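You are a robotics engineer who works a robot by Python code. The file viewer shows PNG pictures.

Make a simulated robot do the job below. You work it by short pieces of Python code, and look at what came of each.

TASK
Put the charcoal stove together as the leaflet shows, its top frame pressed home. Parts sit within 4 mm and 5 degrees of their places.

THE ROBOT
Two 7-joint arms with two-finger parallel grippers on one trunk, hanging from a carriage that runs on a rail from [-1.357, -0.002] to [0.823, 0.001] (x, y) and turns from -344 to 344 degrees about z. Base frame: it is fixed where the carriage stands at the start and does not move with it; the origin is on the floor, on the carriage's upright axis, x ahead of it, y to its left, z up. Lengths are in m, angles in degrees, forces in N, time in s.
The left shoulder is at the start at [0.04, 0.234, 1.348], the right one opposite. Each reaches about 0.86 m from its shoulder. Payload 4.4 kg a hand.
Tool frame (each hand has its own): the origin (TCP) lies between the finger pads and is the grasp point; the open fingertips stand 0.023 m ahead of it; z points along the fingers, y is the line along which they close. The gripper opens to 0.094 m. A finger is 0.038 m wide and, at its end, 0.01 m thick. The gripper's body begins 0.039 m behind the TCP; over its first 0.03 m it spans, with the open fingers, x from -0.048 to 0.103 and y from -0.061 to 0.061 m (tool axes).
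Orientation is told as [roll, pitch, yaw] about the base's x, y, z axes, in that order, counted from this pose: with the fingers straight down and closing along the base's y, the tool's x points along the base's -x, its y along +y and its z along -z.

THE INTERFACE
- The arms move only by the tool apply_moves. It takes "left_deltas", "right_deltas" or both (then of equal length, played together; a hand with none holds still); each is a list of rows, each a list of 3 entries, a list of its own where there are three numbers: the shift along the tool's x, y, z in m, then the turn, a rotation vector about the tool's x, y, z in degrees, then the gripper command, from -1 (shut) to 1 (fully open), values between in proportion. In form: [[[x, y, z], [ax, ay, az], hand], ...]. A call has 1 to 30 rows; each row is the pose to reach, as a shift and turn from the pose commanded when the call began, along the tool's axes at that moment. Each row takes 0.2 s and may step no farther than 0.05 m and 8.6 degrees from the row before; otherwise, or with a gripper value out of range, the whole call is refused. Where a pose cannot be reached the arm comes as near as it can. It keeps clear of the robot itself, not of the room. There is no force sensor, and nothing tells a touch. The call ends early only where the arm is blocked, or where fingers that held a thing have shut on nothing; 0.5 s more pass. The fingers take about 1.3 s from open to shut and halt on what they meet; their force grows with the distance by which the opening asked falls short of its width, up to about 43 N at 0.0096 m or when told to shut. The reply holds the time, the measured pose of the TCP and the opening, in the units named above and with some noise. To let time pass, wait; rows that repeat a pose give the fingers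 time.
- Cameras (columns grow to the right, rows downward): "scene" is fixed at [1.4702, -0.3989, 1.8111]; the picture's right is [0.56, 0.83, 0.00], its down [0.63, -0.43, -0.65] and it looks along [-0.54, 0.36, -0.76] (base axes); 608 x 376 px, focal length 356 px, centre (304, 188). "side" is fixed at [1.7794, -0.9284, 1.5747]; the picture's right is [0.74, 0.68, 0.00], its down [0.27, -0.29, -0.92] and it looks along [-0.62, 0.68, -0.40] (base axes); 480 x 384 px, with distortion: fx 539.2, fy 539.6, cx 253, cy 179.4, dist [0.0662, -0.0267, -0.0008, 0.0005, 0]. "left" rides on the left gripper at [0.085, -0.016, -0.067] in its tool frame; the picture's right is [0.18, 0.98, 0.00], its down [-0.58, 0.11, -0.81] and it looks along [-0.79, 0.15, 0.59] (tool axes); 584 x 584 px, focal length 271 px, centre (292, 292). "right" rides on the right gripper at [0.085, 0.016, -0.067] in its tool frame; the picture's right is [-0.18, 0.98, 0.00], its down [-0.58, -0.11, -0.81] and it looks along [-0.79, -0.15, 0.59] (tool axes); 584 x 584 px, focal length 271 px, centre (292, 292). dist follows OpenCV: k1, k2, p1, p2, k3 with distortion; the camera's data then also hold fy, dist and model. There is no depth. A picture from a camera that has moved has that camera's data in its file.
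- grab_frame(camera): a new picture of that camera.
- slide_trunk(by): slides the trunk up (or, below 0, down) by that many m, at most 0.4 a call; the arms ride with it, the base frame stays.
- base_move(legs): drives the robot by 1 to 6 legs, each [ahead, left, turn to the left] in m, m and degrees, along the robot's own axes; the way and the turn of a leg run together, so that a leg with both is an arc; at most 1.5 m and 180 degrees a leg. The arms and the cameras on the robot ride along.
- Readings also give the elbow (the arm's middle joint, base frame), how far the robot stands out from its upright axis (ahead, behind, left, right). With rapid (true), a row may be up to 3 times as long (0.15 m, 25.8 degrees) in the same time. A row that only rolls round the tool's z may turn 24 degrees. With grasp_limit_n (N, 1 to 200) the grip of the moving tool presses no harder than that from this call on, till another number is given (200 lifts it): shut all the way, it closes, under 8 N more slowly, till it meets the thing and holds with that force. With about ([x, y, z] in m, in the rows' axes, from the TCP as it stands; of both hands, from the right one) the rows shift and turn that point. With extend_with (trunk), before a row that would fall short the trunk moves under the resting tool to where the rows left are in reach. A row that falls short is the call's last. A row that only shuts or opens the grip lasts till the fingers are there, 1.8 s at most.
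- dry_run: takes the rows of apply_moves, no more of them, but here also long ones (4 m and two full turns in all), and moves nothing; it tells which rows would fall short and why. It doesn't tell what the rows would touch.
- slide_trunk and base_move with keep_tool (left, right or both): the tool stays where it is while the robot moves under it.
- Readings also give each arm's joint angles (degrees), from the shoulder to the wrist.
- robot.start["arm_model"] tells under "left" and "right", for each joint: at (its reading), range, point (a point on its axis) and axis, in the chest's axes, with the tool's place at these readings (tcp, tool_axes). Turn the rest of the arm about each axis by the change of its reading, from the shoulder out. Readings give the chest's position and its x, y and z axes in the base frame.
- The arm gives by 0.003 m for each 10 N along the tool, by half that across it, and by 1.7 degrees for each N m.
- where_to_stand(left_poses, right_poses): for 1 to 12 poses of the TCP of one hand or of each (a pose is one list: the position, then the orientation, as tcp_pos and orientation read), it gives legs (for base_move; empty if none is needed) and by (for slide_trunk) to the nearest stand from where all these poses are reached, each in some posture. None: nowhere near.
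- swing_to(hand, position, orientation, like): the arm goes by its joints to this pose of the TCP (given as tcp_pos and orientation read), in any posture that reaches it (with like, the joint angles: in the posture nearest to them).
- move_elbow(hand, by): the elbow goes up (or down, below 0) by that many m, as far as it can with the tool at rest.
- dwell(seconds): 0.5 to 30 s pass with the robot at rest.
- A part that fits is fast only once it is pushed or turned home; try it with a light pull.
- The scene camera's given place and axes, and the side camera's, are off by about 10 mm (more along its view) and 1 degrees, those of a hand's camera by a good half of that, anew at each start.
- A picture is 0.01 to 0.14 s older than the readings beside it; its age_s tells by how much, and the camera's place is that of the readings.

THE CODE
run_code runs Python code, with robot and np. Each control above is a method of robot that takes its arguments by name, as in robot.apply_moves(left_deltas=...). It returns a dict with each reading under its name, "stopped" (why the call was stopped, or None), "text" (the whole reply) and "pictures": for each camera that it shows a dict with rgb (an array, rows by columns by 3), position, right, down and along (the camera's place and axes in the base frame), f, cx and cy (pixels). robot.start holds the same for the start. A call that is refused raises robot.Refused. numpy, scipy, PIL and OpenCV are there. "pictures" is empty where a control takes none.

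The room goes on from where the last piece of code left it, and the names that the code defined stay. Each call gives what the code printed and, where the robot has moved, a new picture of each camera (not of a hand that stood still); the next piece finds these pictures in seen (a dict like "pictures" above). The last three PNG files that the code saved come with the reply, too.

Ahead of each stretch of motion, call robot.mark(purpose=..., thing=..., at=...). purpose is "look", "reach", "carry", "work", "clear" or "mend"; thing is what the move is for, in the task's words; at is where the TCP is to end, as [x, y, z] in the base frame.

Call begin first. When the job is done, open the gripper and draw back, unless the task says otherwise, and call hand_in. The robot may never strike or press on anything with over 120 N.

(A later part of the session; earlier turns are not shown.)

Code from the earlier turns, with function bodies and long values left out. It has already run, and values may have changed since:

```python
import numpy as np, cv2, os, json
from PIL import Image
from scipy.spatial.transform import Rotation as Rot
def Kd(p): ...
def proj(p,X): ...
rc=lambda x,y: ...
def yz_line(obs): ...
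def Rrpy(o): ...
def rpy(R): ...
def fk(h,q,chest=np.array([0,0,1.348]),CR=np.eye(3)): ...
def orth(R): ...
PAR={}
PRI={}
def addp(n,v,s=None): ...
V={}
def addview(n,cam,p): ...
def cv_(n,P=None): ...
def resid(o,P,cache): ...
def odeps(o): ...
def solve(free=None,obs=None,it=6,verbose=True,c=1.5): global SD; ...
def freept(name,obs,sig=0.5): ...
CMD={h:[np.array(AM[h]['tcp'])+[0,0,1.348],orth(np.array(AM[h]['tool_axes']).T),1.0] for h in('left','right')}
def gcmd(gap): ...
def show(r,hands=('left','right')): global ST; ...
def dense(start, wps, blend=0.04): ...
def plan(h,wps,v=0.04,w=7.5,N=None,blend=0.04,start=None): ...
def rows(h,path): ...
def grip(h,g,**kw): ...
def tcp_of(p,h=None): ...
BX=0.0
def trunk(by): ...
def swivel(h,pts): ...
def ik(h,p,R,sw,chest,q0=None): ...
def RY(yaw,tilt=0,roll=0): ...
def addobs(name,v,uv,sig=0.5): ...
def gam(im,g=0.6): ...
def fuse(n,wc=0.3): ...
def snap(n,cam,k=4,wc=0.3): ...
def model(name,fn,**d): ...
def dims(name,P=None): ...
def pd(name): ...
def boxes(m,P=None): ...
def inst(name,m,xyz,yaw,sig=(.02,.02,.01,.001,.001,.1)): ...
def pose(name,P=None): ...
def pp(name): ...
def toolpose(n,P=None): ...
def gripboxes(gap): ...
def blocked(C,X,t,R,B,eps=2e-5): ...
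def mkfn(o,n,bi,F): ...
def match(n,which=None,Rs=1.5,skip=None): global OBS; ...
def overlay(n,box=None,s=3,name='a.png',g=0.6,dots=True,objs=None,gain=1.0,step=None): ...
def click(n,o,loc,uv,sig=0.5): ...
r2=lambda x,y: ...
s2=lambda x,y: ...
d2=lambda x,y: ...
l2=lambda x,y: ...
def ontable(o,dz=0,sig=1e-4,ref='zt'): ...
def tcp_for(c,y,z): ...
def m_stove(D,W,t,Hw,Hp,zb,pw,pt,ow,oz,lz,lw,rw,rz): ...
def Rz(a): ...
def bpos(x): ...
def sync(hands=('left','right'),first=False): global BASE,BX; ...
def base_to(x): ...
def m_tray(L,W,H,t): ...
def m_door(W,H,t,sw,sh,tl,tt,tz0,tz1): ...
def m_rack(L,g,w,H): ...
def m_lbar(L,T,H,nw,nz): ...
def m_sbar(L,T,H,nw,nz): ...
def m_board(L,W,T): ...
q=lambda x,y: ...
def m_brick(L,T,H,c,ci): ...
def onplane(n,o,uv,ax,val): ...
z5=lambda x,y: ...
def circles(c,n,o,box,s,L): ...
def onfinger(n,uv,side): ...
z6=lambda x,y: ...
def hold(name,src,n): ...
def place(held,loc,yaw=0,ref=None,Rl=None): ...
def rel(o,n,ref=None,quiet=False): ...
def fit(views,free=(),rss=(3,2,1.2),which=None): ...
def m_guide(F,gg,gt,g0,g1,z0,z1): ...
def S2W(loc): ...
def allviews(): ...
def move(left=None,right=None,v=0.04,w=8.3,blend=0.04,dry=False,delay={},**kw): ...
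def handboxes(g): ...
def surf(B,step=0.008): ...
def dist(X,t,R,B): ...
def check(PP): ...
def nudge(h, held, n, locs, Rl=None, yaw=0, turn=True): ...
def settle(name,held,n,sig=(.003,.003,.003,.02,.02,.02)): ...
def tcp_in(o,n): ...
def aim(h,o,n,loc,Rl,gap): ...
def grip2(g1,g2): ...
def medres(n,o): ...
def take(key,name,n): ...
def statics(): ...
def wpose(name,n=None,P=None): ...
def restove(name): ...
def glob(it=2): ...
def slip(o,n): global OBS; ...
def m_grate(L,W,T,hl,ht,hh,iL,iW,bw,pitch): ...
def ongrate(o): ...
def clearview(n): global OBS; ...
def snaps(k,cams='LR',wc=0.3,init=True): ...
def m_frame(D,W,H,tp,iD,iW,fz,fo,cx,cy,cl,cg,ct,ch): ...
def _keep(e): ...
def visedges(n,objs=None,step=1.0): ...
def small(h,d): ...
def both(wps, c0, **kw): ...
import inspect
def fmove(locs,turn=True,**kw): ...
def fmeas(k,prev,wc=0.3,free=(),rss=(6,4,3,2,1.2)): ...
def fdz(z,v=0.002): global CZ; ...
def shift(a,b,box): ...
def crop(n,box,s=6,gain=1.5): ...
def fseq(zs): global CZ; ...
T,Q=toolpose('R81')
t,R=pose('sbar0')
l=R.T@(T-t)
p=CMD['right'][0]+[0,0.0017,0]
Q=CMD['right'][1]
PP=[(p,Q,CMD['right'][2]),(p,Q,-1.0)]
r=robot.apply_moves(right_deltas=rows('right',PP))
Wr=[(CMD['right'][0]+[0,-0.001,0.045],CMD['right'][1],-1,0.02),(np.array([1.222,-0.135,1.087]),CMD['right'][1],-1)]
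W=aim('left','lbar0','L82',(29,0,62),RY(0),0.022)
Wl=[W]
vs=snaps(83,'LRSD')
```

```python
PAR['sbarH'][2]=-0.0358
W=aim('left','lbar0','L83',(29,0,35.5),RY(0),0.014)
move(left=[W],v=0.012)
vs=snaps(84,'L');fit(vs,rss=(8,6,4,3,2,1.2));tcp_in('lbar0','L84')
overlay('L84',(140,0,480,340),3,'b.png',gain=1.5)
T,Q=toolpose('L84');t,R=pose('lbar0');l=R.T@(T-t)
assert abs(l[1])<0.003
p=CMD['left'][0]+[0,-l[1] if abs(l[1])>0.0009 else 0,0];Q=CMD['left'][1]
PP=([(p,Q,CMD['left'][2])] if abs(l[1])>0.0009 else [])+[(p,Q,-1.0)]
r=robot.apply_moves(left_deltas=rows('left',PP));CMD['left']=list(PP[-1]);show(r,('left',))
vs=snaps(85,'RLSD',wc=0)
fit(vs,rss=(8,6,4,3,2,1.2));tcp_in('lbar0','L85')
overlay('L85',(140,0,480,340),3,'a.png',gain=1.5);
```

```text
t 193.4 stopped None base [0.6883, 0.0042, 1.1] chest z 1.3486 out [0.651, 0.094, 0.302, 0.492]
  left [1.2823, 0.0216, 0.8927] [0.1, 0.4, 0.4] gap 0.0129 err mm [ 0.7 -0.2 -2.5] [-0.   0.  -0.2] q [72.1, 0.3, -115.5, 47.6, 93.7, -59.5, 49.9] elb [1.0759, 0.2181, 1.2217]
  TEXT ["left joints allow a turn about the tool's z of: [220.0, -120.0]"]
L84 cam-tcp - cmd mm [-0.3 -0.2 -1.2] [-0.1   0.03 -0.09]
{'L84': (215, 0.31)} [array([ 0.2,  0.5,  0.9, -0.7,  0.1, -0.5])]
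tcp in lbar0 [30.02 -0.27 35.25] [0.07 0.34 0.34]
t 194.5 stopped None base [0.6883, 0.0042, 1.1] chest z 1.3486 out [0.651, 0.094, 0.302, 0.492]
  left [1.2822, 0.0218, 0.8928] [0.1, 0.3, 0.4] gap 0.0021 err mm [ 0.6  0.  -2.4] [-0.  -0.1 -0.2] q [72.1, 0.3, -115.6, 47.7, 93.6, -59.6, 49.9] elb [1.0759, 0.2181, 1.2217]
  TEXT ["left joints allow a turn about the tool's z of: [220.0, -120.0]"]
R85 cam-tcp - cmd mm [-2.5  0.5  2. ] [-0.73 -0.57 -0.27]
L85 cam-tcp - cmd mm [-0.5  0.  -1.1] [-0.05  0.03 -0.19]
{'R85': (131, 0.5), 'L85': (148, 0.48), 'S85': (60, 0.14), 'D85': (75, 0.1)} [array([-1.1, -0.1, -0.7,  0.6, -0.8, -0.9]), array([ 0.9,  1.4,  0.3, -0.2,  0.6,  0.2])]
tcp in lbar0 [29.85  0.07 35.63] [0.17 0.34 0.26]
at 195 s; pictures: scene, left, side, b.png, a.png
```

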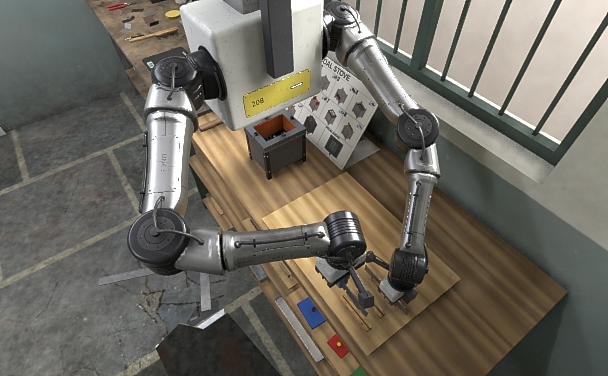

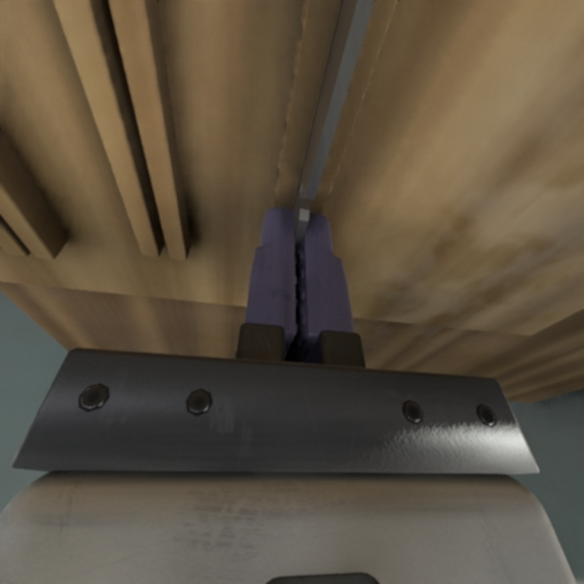

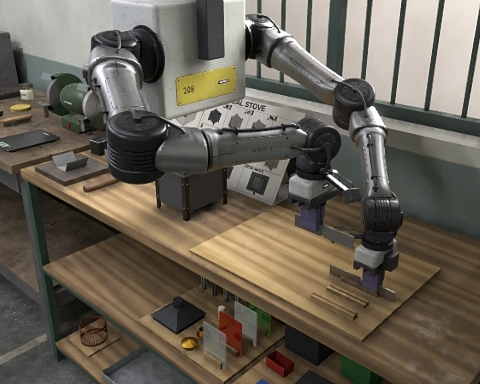

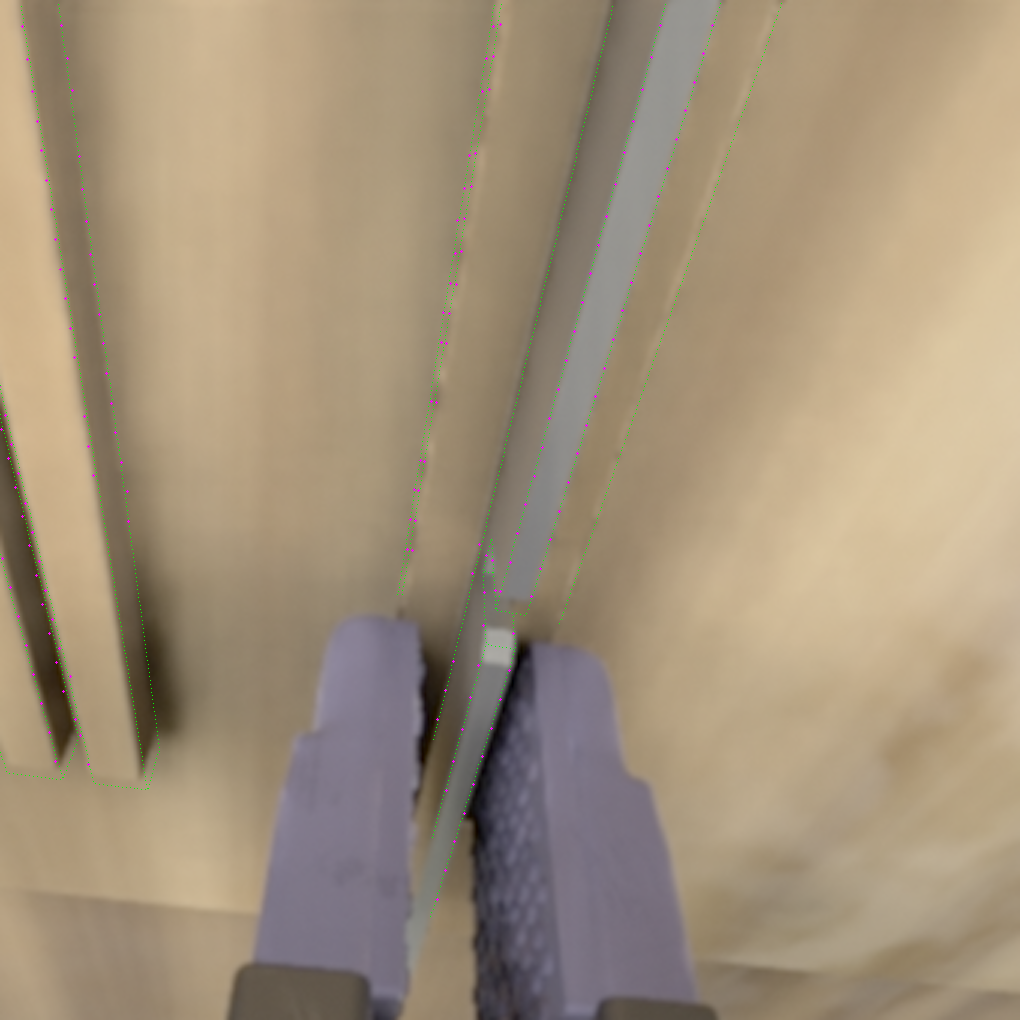

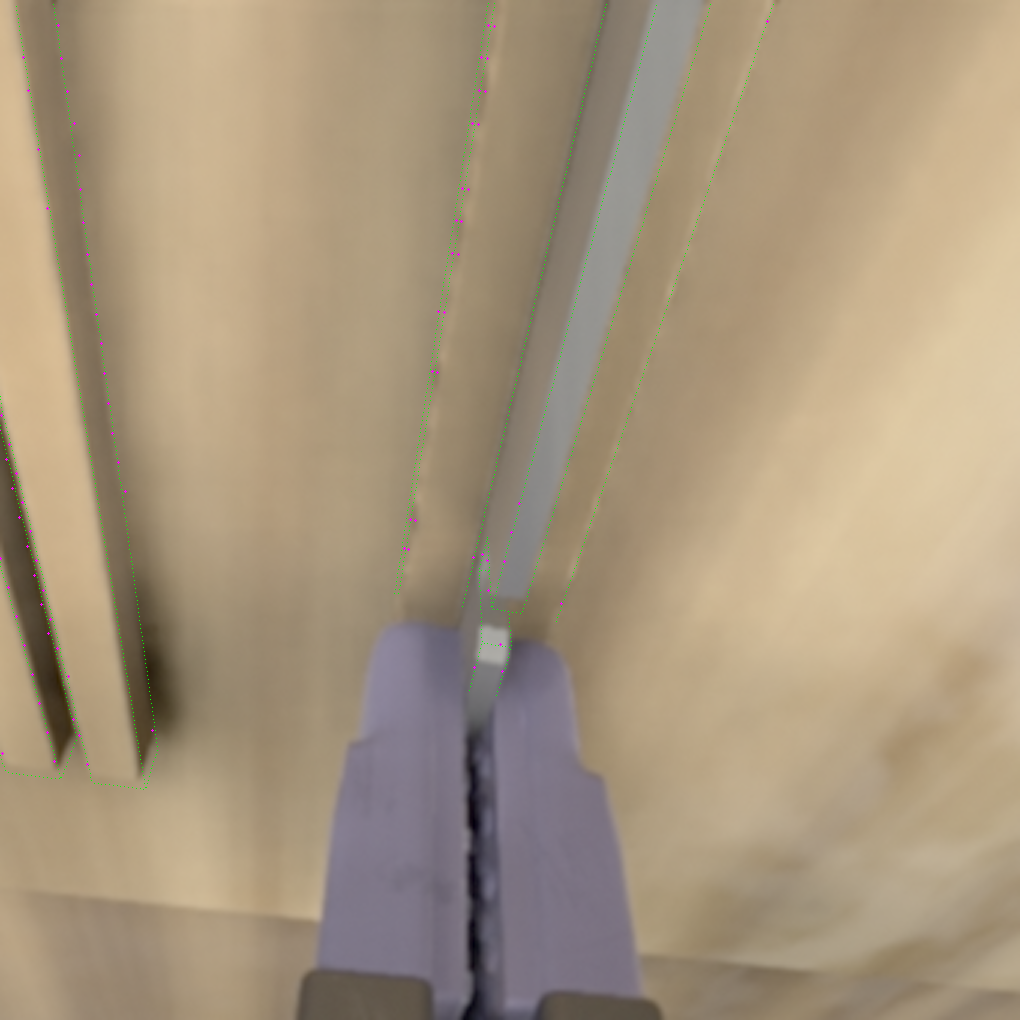

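```python
clearview('L85');clearview('R85')
take('lbar','lbarH','L84');print(PAR['lbarH'])
PAR['lbarH'][3]=0;PAR['lbarH'][5]=0
print(PRI['lbarH'],PRI['sbarH'])
for o in('lbarH','sbarH'):
    PRI[o][0][:]=PAR[o];PRI[o][1][:]=(.0004,.0003,.0002,.003,.002,.005)
for n in('L85','R85'): V[n]['objs']=['lbarH' if o=='lbar0' else o for o in V[n]['objs']]
fit(['L85','R85'],free=['lbarH','sbarH'],rss=(4,3,2,1.2));print(PAR['lbarH'],PAR['sbarH'])
P_,Q_=place('lbarH',(0,0,0.186),-90);print(P_,rpy(Q_))
robot.mark(purpose='carry',thing='long bar',at=[float(x) for x in P_-[0,0,0.025]])
DX=0.61
Wl=[(CMD['left'][0]+[0,0,0.045],CMD['left'][1],-1,0.012),(P_+[DX,0.0008,0],Q_,-1)]
res=check(move(left=Wl,w=16,dry=True))
```

```text
[-0.0298  0.     -0.0354 -0.0011 -0.0059 -0.0059]
(array([-0.0298,  0.0004, -0.0354, -0.0011, -0.0059, -0.0059]), array([0.002, 0.002, 0.002, 0.02 , 0.02 , 0.02 ])) (array([-0.0264, -0.0006, -0.0376,  0.0011, -0.0017, -3.1353]), array([0.002, 0.002, 0.002, 0.02 , 0.02 , 0.02 ]))
{'L85': (193, 0.28), 'R85': (128, 0.36)} [array([ 1.1,  1.3,  0.2, -0.4,  0.5, -0.2]), array([-1.1, -0.2, -0.7,  0.7, -0.7, -0.9])]
[-0.0293 -0.0002 -0.0355 -0.0008 -0.0063 -0.0004] [-0.0261 -0.     -0.0359  0.003  -0.0009 -3.1321]
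[0.6288 0.0296 1.0712] [  0.0394   0.3078 -90.1334]
10 rows; dry: every row is in reach
near: {'left/lrack0': (14.5, 0), 'left/bench': (23.3, 0), 'lbarH/lrack0': (2.3, 0), 'lbarH/bench': (11.1, 0), 'left/right': (16.1, 5)} of 10
at 195 s; pictures: scene, side
```

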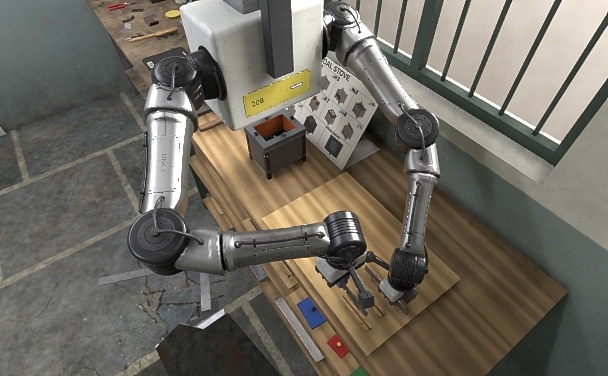

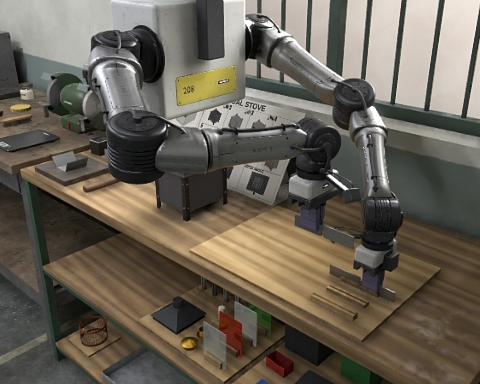

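```python
Wl=[(CMD['left'][0]+[0,0,0.030],CMD['left'][1],-1,0.012),(np.array([1.262,0.042,0.995]),RY(-45),-1,0.05),(P_+[DX,0.0008,0],Q_,-1)]
res=check(move(left=Wl,dry=True));assert res.get(('left','right'),(1,))[0]>0.02
move(left=Wl)
vs=snaps(86,'LRSD');fit(vs,rss=(4,3,2,1.2))
t,R=wpose('lbarH','L86');print(t,Rot.from_matrix(R).as_euler('xyz',degrees=True),medres('L86','lbarH'),medres('D86','lbarH'))
assert t[2]>1.032
base_to(BX-(t[0]-0.6286))
vs=snaps(87,'LRSD');fit(vs,rss=(8,6,4,3,2,1.2));rel('lbarH','L87');rel('lbarH','L87','frameS')
overlay('L87',(0,0,584,400),2,'a.png',gain=1.5);overlay('R87',(0,0,584,400),2,'b.png');
a=overlay('S87',(225,85,335,195),6,None);b=overlay('D87',(135,115,245,225),6,None);Image.fromarray(np.hstack([a,b])).save('c.png')
```

```text
14 rows; dry: every row is in reach
near: {'left/lrack0': (15.7, 0), 'left/bench': (24.6, 0), 'lbarH/lrack0': (3.5, 0), 'lbarH/bench': (12.4, 0), 'left/right': (27.7, 7)} of 14
t 197.8 stopped None base [0.6883, 0.0042, 1.1] chest z 1.3489 out [0.645, 0.094, 0.369, 0.492]
  left [1.2383, 0.0299, 1.0694] [0.1, 0.1, -90.3] gap 0.0021 err mm [-0.5 -0.5 -1.8] [-0.2 -0.1 -0.2] q [92.4, 13.1, -113.2, 83.5, 95.1, -67.8, -22.2] elb [1.0976, 0.2975, 1.3503]
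  TEXT ["left joints allow a turn about the tool's z of: [150.0, -200.0]"]
L86 cam-tcp - cmd mm [ 0.1 -0.5 -1.2] [-0.24 -0.1  -0.11]
R86 cam-tcp - cmd mm [-2.9  0.2  2.1] [-0.75 -0.55 -0.26]
{'L86': (147, 0.31), 'R86': (215, 0.3), 'S86': (67, 0.16), 'D86': (63, 0.2)} [array([-0.3,  0.5, -0.2, -0.5,  0.2, -0.4]), array([-0.7, -0.4, -0.1,  0.9, -0.3, -0.3])]
[1.2383 0.0578 1.0351] [  0.0642  -0.3212 -90.4134] 0.3005992498641619 0.061951126704462456
base [0.0784 0.7913]
t 201.4 stopped None base [0.0774, -0.0004, 0.9] chest z 1.3494 out [0.645, 0.094, 0.369, 0.492]
  left [0.6292, 0.0284, 1.0708] [0.1, 0.1, -90.4] gap 0.0021 err mm [ 0.3  0.4 -0.4] [-0.2 -0.1 -0.1] q [92.4, 13.2, -113.2, 83.6, 95.0, -67.8, -22.0] elb [0.4895, 0.2972, 1.3526]
  right [0.6109, -0.137, 1.0883] [-0.4, -0.1, 179.8] gap 0.0021 err mm [-0.8  0.4  1.3] [-0.7 -0.4 -0.3] q [74.9, 34.6, -84.8, 98.1, 77.4, -87.9, -116.1] elb [0.4375, -0.4176, 1.2641]
L87 cam-tcp - cmd mm [-1.1  1.1 -2.2] [-0.3  -0.01  0.01]
R87 cam-tcp - cmd mm [-3.4 -0.4  2. ] [-0.79 -0.6  -0.25]
{'L87': (511, 0.32), 'R87': (306, 0.27), 'S87': (107, 0.13), 'D87': (73, 0.1)} [array([-0.4, -0.4,  0.4,  0.6,  0.1, -0.3]), array([-0.2,  0.9,  0.1,  0.7,  0.3,  0.3])]
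lbarH in st4 [  0.03  -2.68 184.72] [  0.03  -0.23 -90.29]
lbarH in frameS [-0.18 -2.53 44.41] [  0.09  -0.3  -90.36]
at 201 s; pictures: scene, right, left, side, a.png, b.png, c.png
```

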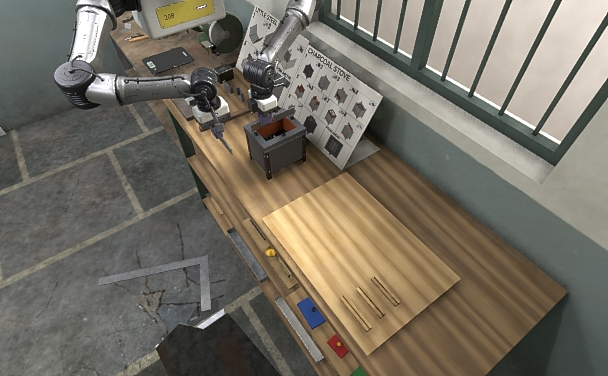

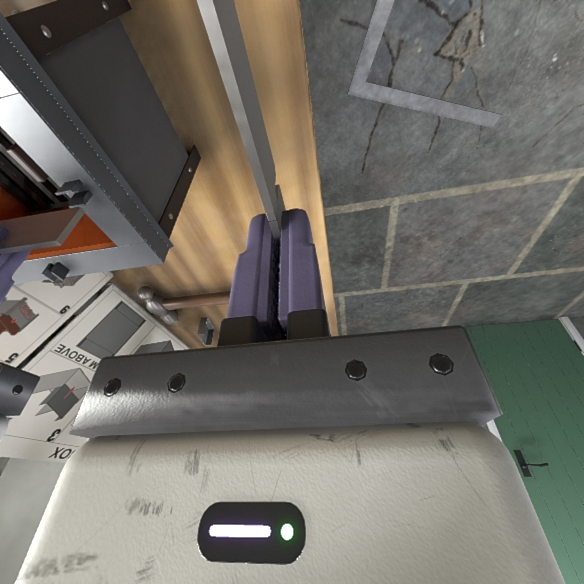

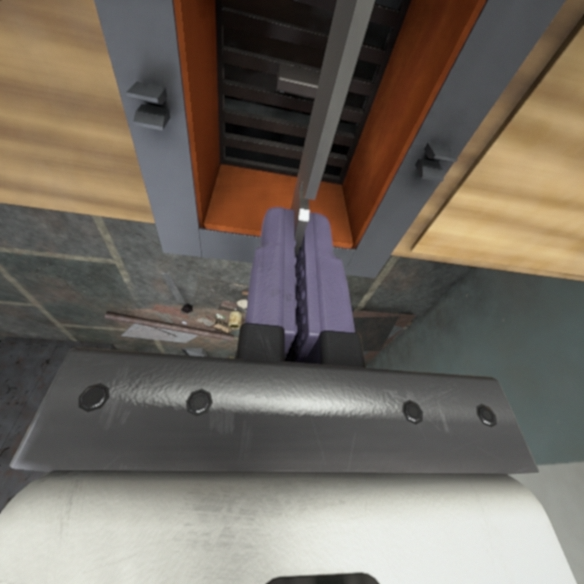

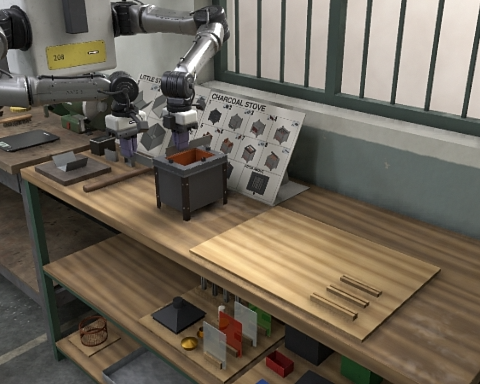

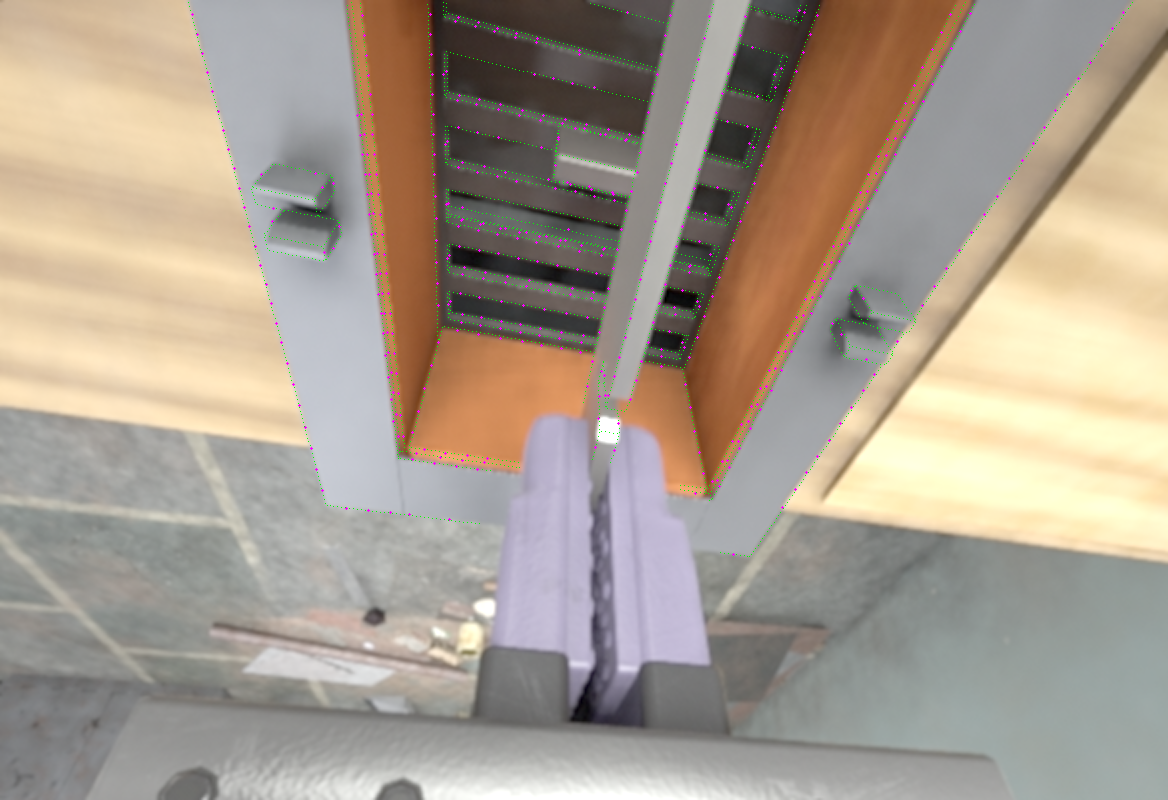

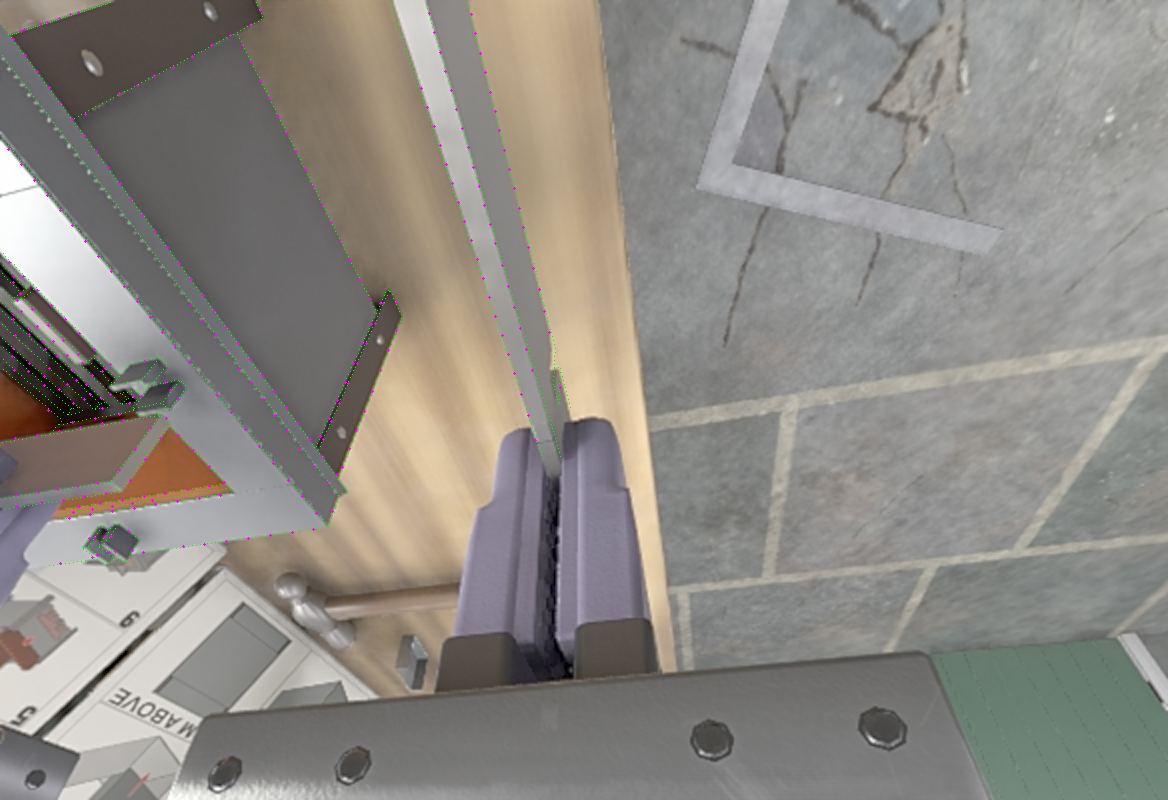

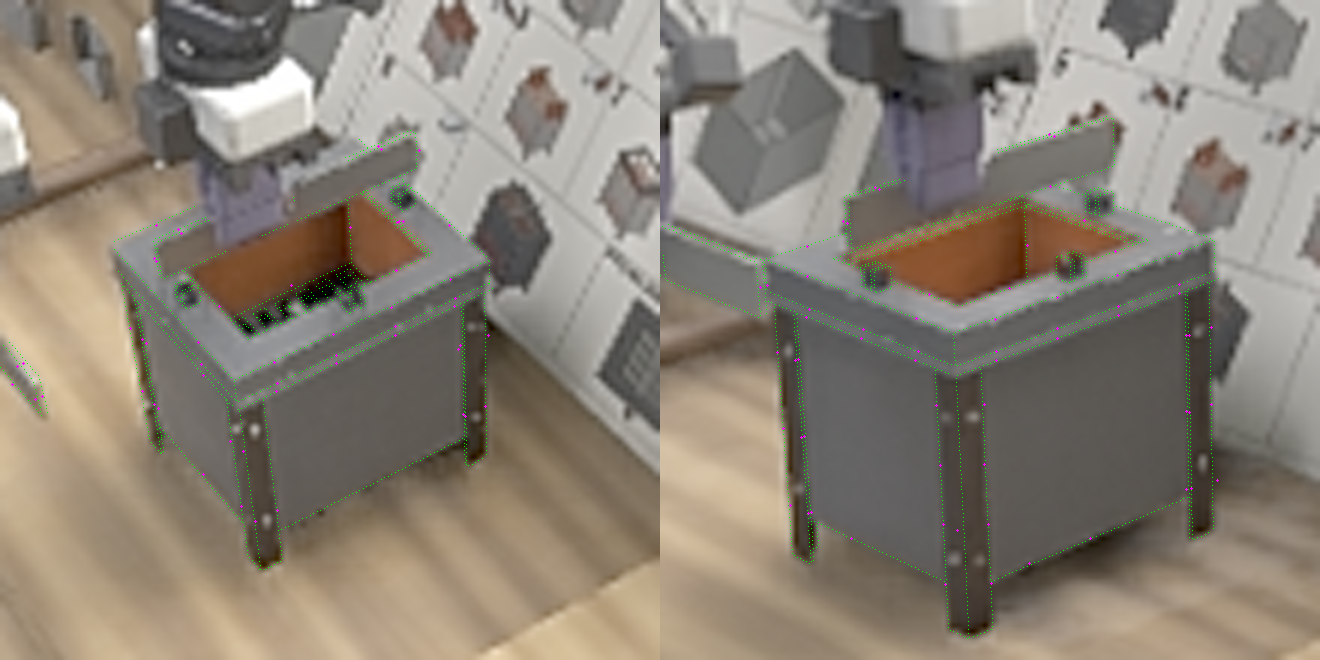

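```python
fit(vs,free=['lbarH','sbarH'],rss=(2,1.2));print(PAR['lbarH'],PAR['sbarH']);rel('lbarH','L87');rel('lbarH','L87','frameS')
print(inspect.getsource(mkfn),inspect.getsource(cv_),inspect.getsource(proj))
```

```text
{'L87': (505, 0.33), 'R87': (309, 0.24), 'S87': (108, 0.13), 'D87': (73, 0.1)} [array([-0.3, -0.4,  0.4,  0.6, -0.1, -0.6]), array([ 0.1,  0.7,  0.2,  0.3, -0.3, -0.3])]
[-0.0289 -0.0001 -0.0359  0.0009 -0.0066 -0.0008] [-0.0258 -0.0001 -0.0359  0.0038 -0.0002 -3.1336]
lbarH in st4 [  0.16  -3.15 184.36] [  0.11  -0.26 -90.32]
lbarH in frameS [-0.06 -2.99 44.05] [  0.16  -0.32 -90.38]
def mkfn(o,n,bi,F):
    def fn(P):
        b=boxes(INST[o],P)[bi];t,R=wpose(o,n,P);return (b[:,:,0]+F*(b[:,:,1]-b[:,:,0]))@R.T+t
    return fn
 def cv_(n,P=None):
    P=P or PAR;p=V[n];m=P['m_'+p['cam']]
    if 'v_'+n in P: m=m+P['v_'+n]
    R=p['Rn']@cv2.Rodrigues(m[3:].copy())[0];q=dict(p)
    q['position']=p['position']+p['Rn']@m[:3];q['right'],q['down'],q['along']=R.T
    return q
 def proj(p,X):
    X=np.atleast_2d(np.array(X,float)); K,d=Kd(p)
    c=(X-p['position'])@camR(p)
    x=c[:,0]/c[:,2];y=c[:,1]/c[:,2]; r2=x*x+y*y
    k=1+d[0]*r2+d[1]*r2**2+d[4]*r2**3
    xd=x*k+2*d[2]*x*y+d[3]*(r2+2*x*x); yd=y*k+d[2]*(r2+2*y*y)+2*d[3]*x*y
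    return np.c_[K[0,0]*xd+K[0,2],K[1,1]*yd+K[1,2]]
at 201 s; pictures: none, as the robot has not moved
```

```python
def topview(n,o,z,xr=(-12,12),yr=(-6,6),s=30,gain=1.5):
    t,R=wpose(o,n);xs=np.arange(xr[0],xr[1],1/s);ys=np.arange(yr[1],yr[0],-1/s)
    G=np.stack(np.broadcast_arrays(xs[None,:],ys[:,None],z),-1)/1000;uv=proj(cv_(n),G.reshape(-1,3)@R.T+t).reshape(len(ys),len(xs),2).astype(np.float32)-0.5
    im=cv2.remap(V[n]['f32'],uv[...,0],uv[...,1],cv2.INTER_CUBIC);c=(255*np.clip(im*gain/255,0,1)**0.6).astype(np.uint8).copy()
    for x in range(int(xr[0]),int(xr[1])):
        i=int((x-xr[0])*s);c[:(30 if x==0 else 14 if x%5==0 else 6),i]=(255,0,0)
    return c,xs,im[np.abs(ys)<0.6].mean((0,2))
out=[]
for n,o,z in (('L87','lbarH',25.9),('L86','lbarH',25.9),('L85','lbarH',25.9),('R87','sbarH',25.7),('R83','sbarH',25.7)):
    c,xs,pr=topview(n,o,z,yr=(-3.5,3.5));out.append(c);d=np.gradient(cv2.GaussianBlur(pr[None],(0,0),3)[0])
    pk=[i for i in range(1,len(d)-1) if abs(d[i])>abs(d[i-1]) and abs(d[i])>=abs(d[i+1]) and abs(d[i])>0.15*np.abs(d).max()]
    print(n,[(round(xs[i],2),round(float(d[i]),2)) for i in pk])
Image.fromarray(np.vstack(out)).save('a.png')
overlay('R87',(0,165,110,290),8,'b.png');
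```

```text
L87 [(np.float64(-4.4), -0.92), (np.float64(-0.7), 5.55), (np.float64(3.93), -4.83)]
L86 [(np.float64(-0.73), 4.61), (np.float64(3.93), -4.54)]
L85 [(np.float64(-4.53), -0.51), (np.float64(-0.67), 1.56), (np.float64(3.67), -1.25)]
R87 [(np.float64(-11.77), -0.49), (np.float64(-11.03), -0.41), (np.float64(-10.6), -0.4), (np.float64(-8.63), 0.86), (np.float64(-7.6), 0.32), (np.float64(-7.13), 0.24), (np.float64(-6.67), 0.23), (np.float64(-1.6), 0.24), (np.float64(-1.33), 0.23), (np.float64(-0.73), -0.96), (np.float64(-0.17), 1.52), (np.float64(3.3), 0.48)]
R83 [(np.float64(-11.67), -0.22), (np.float64(-11.13), -0.2), (np.float64(-8.63), 0.28), (np.float64(-7.6), 0.24), (np.float64(-6.63), 0.44), (np.float64(-6.1), 0.39), (np.float64(-5.6), 0.35), (np.float64(-5.17), 0.28), (np.float64(-3.73), 0.22), (np.float64(-3.1), 0.18), (np.float64(-1.67), 0.22), (np.float64(-0.77), -0.5), (np.float64(-0.23), 1.14), (np.float64(3.3), 0.76), (np.float64(3.83), -0.38)]
at 201 s; pictures: a.png, b.png
```

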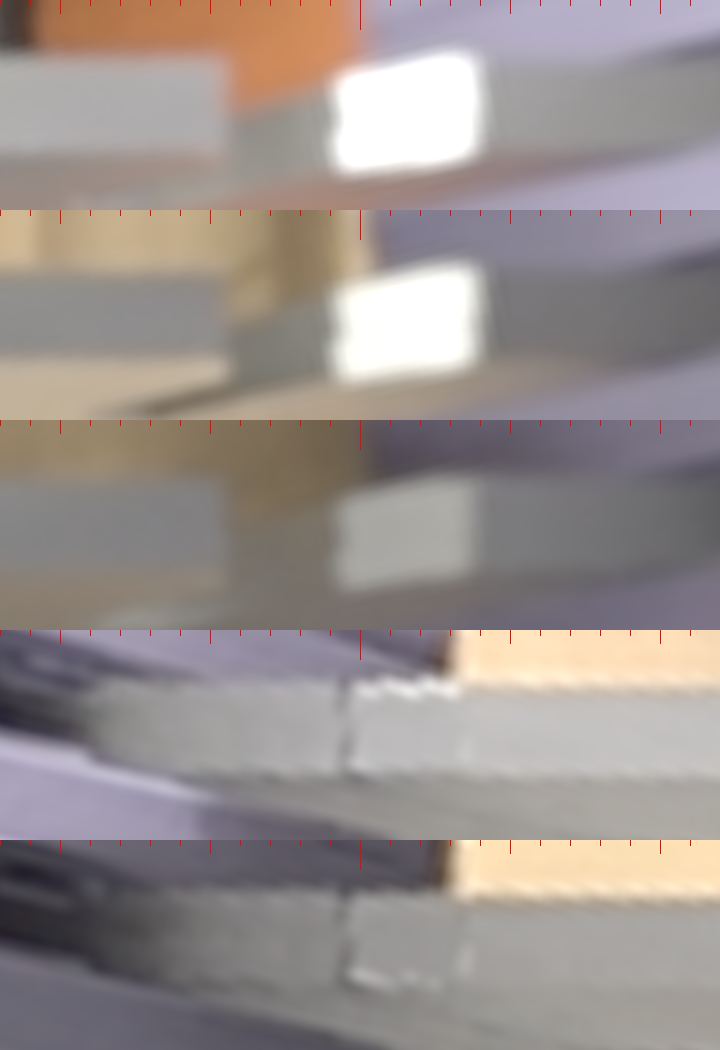

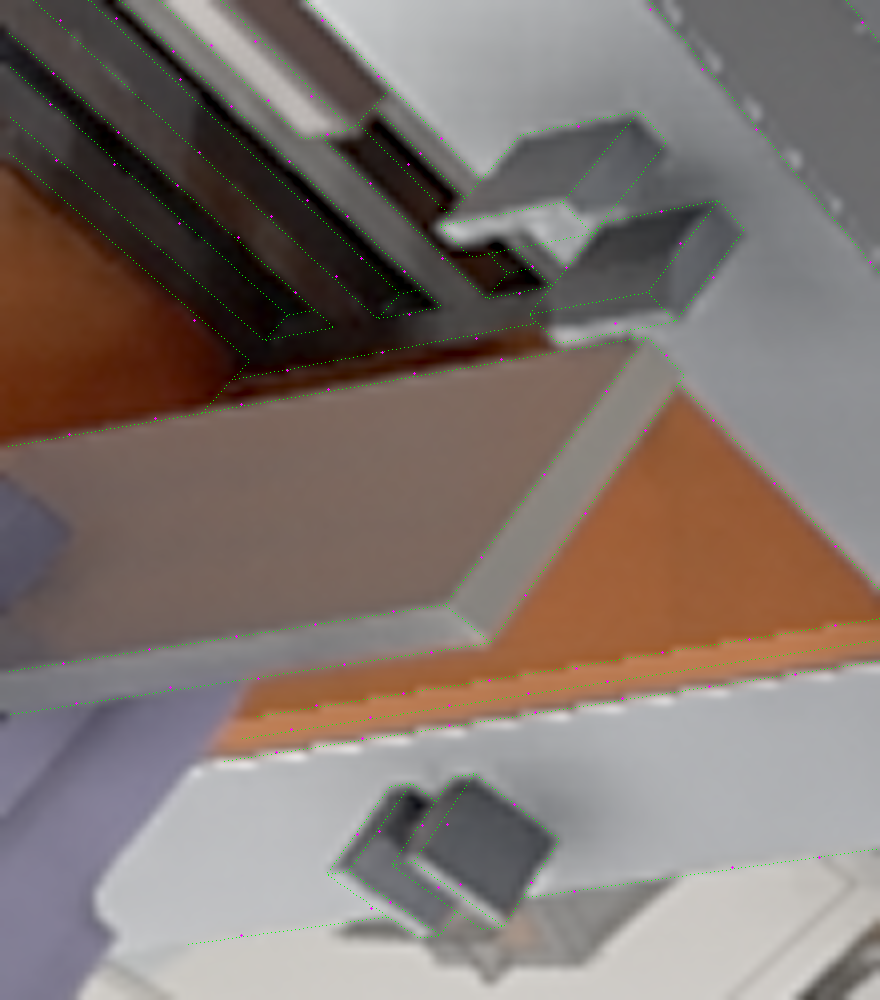

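```python
PAR['lbarH'][0]=-0.02915;PAR['sbarH'][0]=-0.0270
for o in('lbarH','sbarH'): PRI[o][0][:]=PAR[o]
move(left=nudge('left','lbarH','L87',[(0.05,0,174)],yaw=-90),v=0.008)
def bmeas(k,o,wc=0.3,free=(),rss=(8,6,4,3,2,1.2)):
    vs=snaps(k,'LRSD',wc);fit(vs,free=free,rss=rss);out=rel(o,'L%s'%k);rel(o,'L%s'%k,'frameS')
    overlay('L%s'%k,(0,0,584,400),2,'a.png',gain=1.5);overlay('R%s'%k,(0,0,584,400),2,'b.png');
    a=overlay('S%s'%k,(225,85,335,195),6,None);b=overlay('D%s'%k,(135,115,245,225),6,None);Image.fromarray(np.hstack([a,b])).save('c.png')
    return out
l,Rl=bmeas(88,'lbarH')
assert abs(l[0])<0.001 and abs(l[1])<0.002
move(left=nudge('left','lbarH','L88',[(0.05,0,169),(0.05,0,161.0)],yaw=-90),v=0.004)
l,Rl=bmeas(89,'lbarH',wc=0)
```

```text
t 203.2 stopped None base [0.077, -0.0004, 0.9] chest z 1.3494 out [0.646, 0.094, 0.371, 0.492]
  left [0.6289, 0.0309, 1.0593] [0.1, 0.1, -90.4] gap 0.0021 err mm [-0.1  0.2 -1.4] [-0.5 -0.2 -0.4] q [91.4, 13.3, -113.5, 83.2, 94.2, -67.2, -22.3] elb [0.4885, 0.3, 1.3466]
  TEXT ["left joints allow a turn about the tool's z of: [150.0, -200.0]"]
L88 cam-tcp - cmd mm [-1.2  0.1 -1.5] [-0.49 -0.14 -0.35]
R88 cam-tcp - cmd mm [-3.7 -0.4  2.1] [-0.79 -0.61 -0.25]
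{'L88': (487, 0.3), 'R88': (301, 0.23), 'S88': (110, 0.12), 'D88': (77, 0.1)} [array([ 0. ,  0.2,  0.1,  1.8,  0.7, -1.4]), array([ 0.2,  0.5,  0.2, -0.4,  0.1, -0.5])]
lbarH in st4 [  0.5   -0.2  174.17] [  0.09  -0.15 -90.3 ]
lbarH in frameS [ 0.3  -0.06 33.85] [  0.15  -0.22 -90.37]
t 204.9 stopped None base [0.077, -0.0004, 0.9] chest z 1.3494 out [0.645, 0.094, 0.367, 0.492]
  left [0.6291, 0.0299, 1.0474] [-0.1, 0.5, -90.0] gap 0.0021 err mm [ 0.3 -0.8 -0. ] [-0.2 -0.1 -0.3] q [90.2, 12.6, -113.9, 81.8, 93.7, -67.1, -22.2] elb [0.4868, 0.294, 1.3378]
  TEXT ["left joints allow a turn about the tool's z of: [150.0, -190.0]"]
L89 cam-tcp - cmd mm [-0.2 -0.2 -0.9] [-0.06  0.02 -0.23]
R89 cam-tcp - cmd mm [-3.9 -0.2  2. ] [-0.78 -0.6  -0.24]
{'L89': (523, 0.23), 'R89': (285, 0.29), 'S89': (103, 0.11), 'D89': (74, 0.1)} [array([ 0.3, -0.5, -0.6,  1.8,  0.4, -1.8]), array([-0.2, -0.2,  0.3, -0.4, -0.2, -1. ])]
lbarH in st4 [  0.5    0.01 161.82] [ -0.17   0.37 -89.87]
lbarH in frameS [ 0.31  0.13 21.51] [ -0.11   0.3  -89.94]
at 205 s; pictures: scene, left, side, a.png, b.png, c.png
```

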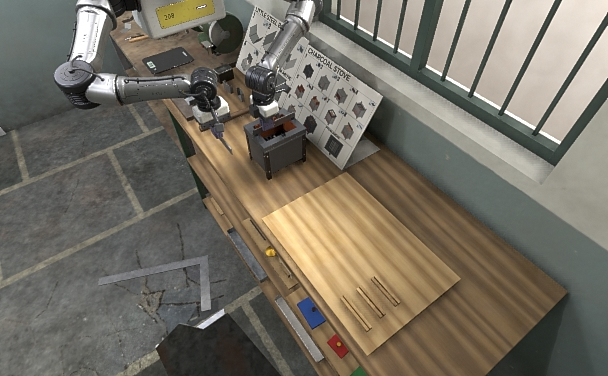

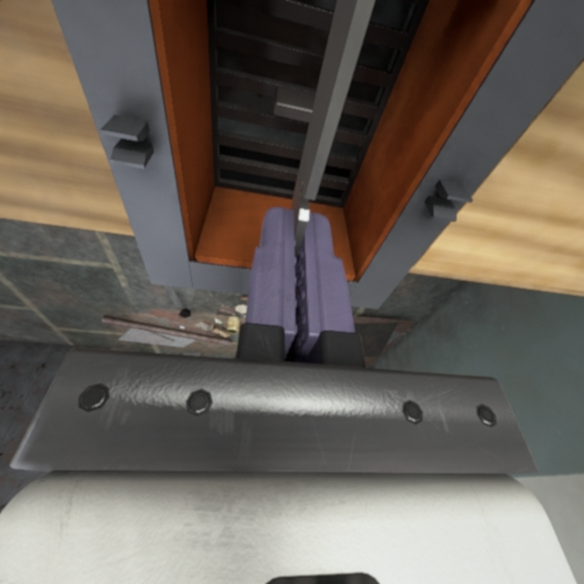

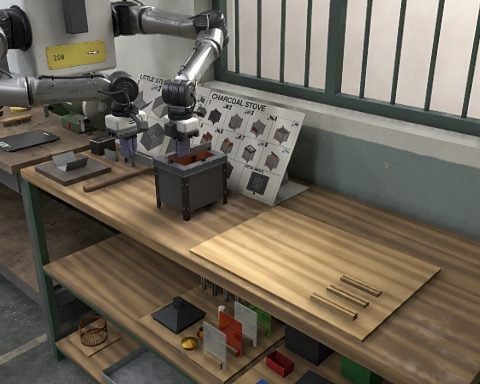

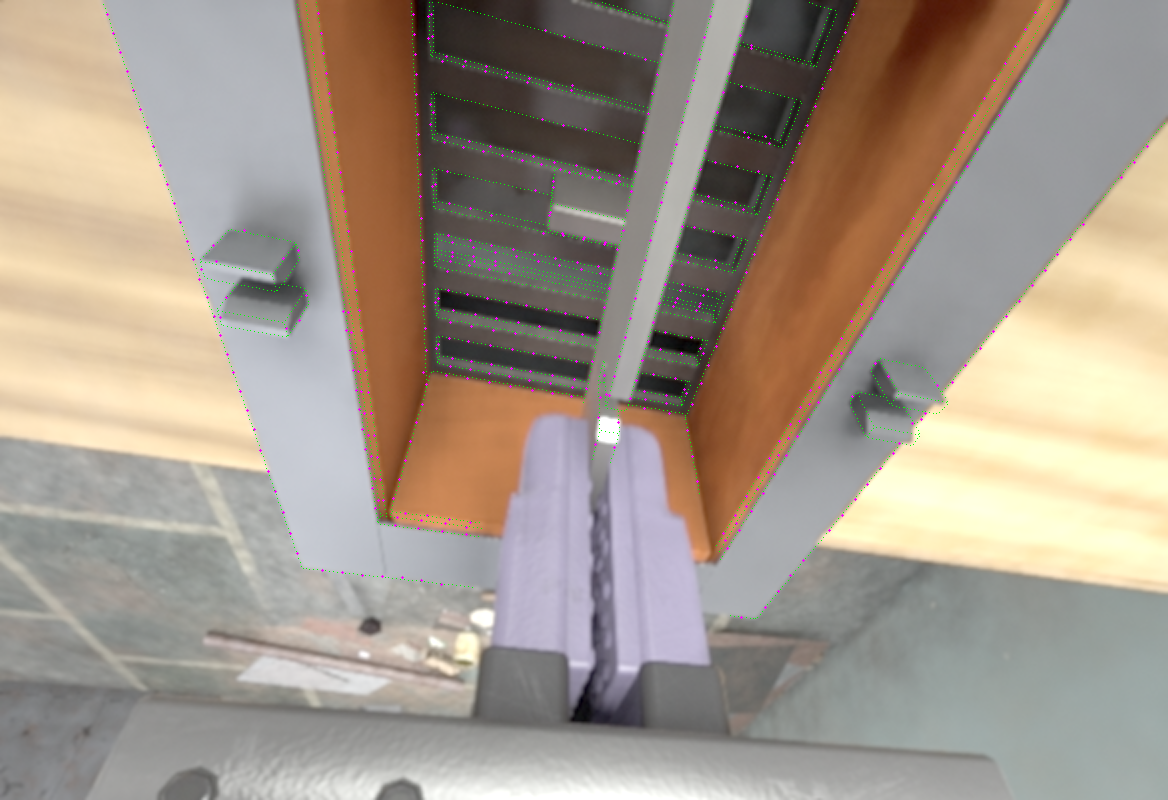

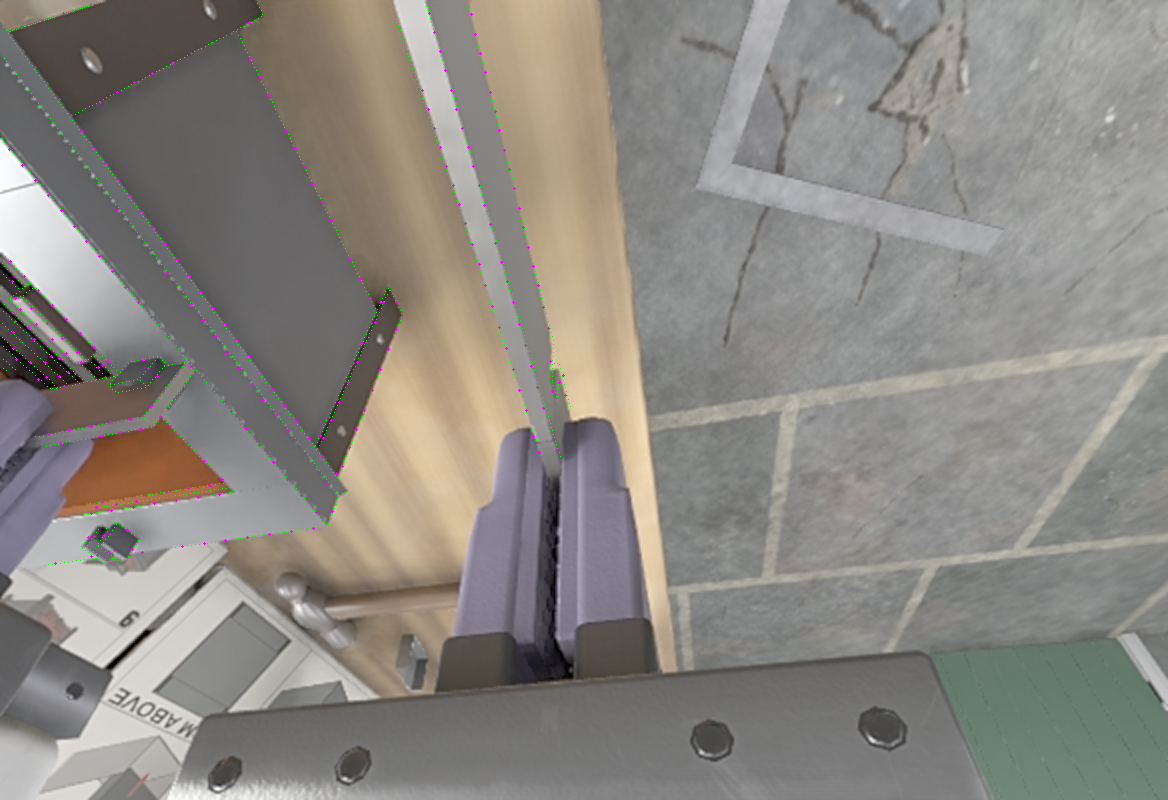

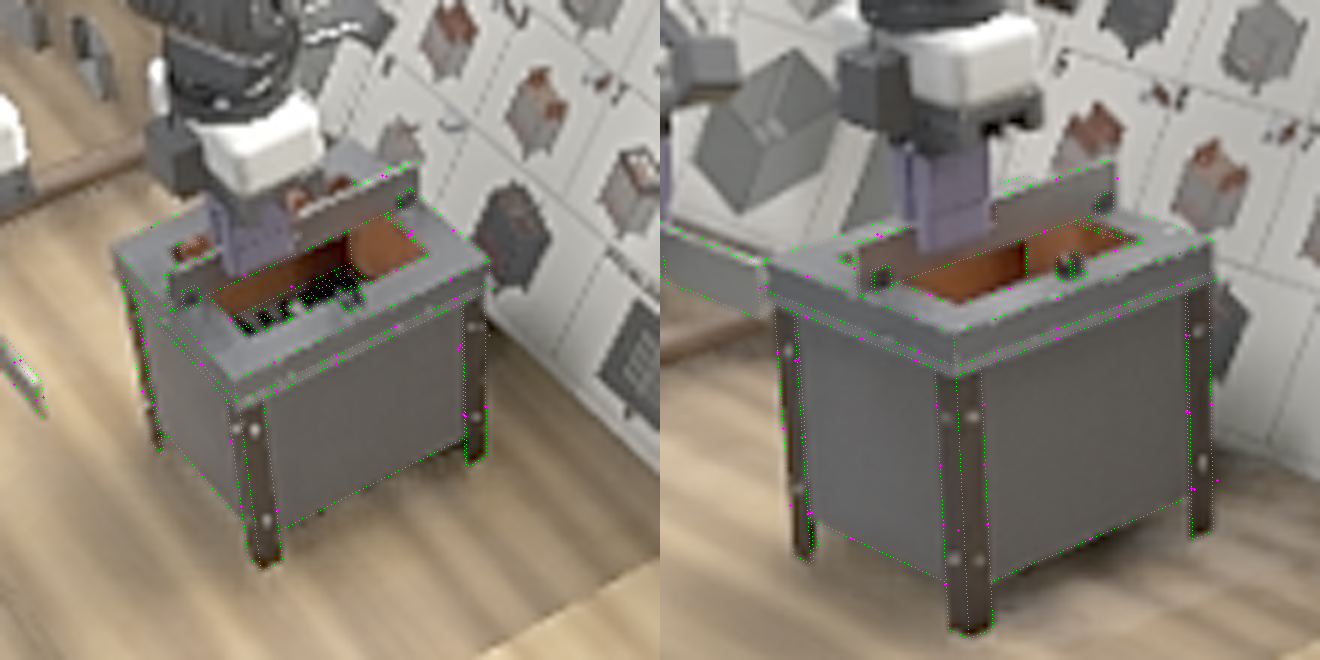

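```python
p=CMD['left'][0]+[-0.0002,0,-0.0008];Q=CMD['left'][1]
PP=[(p,Q,-1.0),(p,Q,gcmd(0.020))]
r=robot.apply_moves(left_deltas=rows('left',PP));CMD['left']=list(PP[-1]);show(r,('left',))
assert r['left_finger_gap']>0.015
settle('lbarS','lbarH','L89');PAR['lbarS'][2]=0.8498+0.1611;PAR['lbarS'][3:5]=0;PRI['lbarS'][0][:]=PAR['lbarS'];PRI['lbarS'][1][:]=(.001,.001,.0003,.01,.002,.01)
l,Rl=bmeas(90,'lbarS',free=['lbarS'],rss=(5,4,3,2,1.2))
Wl=[(CMD['left'][0]+[0,0.008,0.035],Q,gcmd(0.035),0.02),(np.array([0.645,0.205,1.112]),Q,gcmd(0.07))]
Wr=nudge('right','sbarH','R90',[(0,-25,202,20),(0,0,194)],yaw=0)
print([(w[0],rpy(w[1])) for w in Wr])
res=check(move(left=Wl,right=Wr,delay={'right':3},dry=True))
```

```text
t 205.8 stopped None base [0.077, -0.0004, 0.9] chest z 1.3494 out [0.646, 0.094, 0.367, 0.492]
  left [0.6287, 0.0299, 1.0464] [-0.1, 0.4, -90.0] gap 0.0201 err mm [ 0.1 -0.8 -0.2] [-0.3 -0.1 -0.3] q [90.0, 12.7, -113.9, 81.9, 93.5, -66.9, -22.0] elb [0.4869, 0.2932, 1.339]
  TEXT ["left joints allow a turn about the tool's z of: [150.0, -190.0]"]
L90 cam-tcp - cmd mm [-1.1 -1.2 -1.6] [-0.16 -0.02 -0.06]
R90 cam-tcp - cmd mm [-3.6 -0.4  2.1] [-0.79 -0.61 -0.25]
{'L90': (526, 0.26), 'R90': (280, 0.23), 'S90': (101, 0.1), 'D90': (76, 0.1)} [array([ 0.4, -0.3, -0. ,  1.7,  0.7, -0.5]), array([ 0.3,  0.4,  0. , -0.9, -0.4, -1.4])]
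lbarS in st4 [  0.4   -0.18 161.41] [ -0.13   0.05 -89.75]
lbarS in frameS [ 0.21 -0.06 21.1 ] [ -0.08  -0.02 -89.82]
[(array([0.6032, 0.0355, 1.0863]), array([ -0.4014,  -0.5221, 179.7398])), (array([0.6033, 0.0605, 1.0783]), array([ -0.4014,  -0.5221, 179.7398]))]
11 rows; dry: every row is in reach
near: {'left/lbarS': (9.8, 0), 'left/frameS': (26.5, 0), 'left/b4s': (29.4, 0), 'right/lbarS': (18.8, 10), 'sbarH/lbarS': (5.1, 10), 'sbarH/frameS': (19.3, 10), 'left/right': (23.3, 10), 'right/left': (23.3, 10)} of 11
at 206 s; pictures: scene, left, side, a.png, b.png, c.png
```

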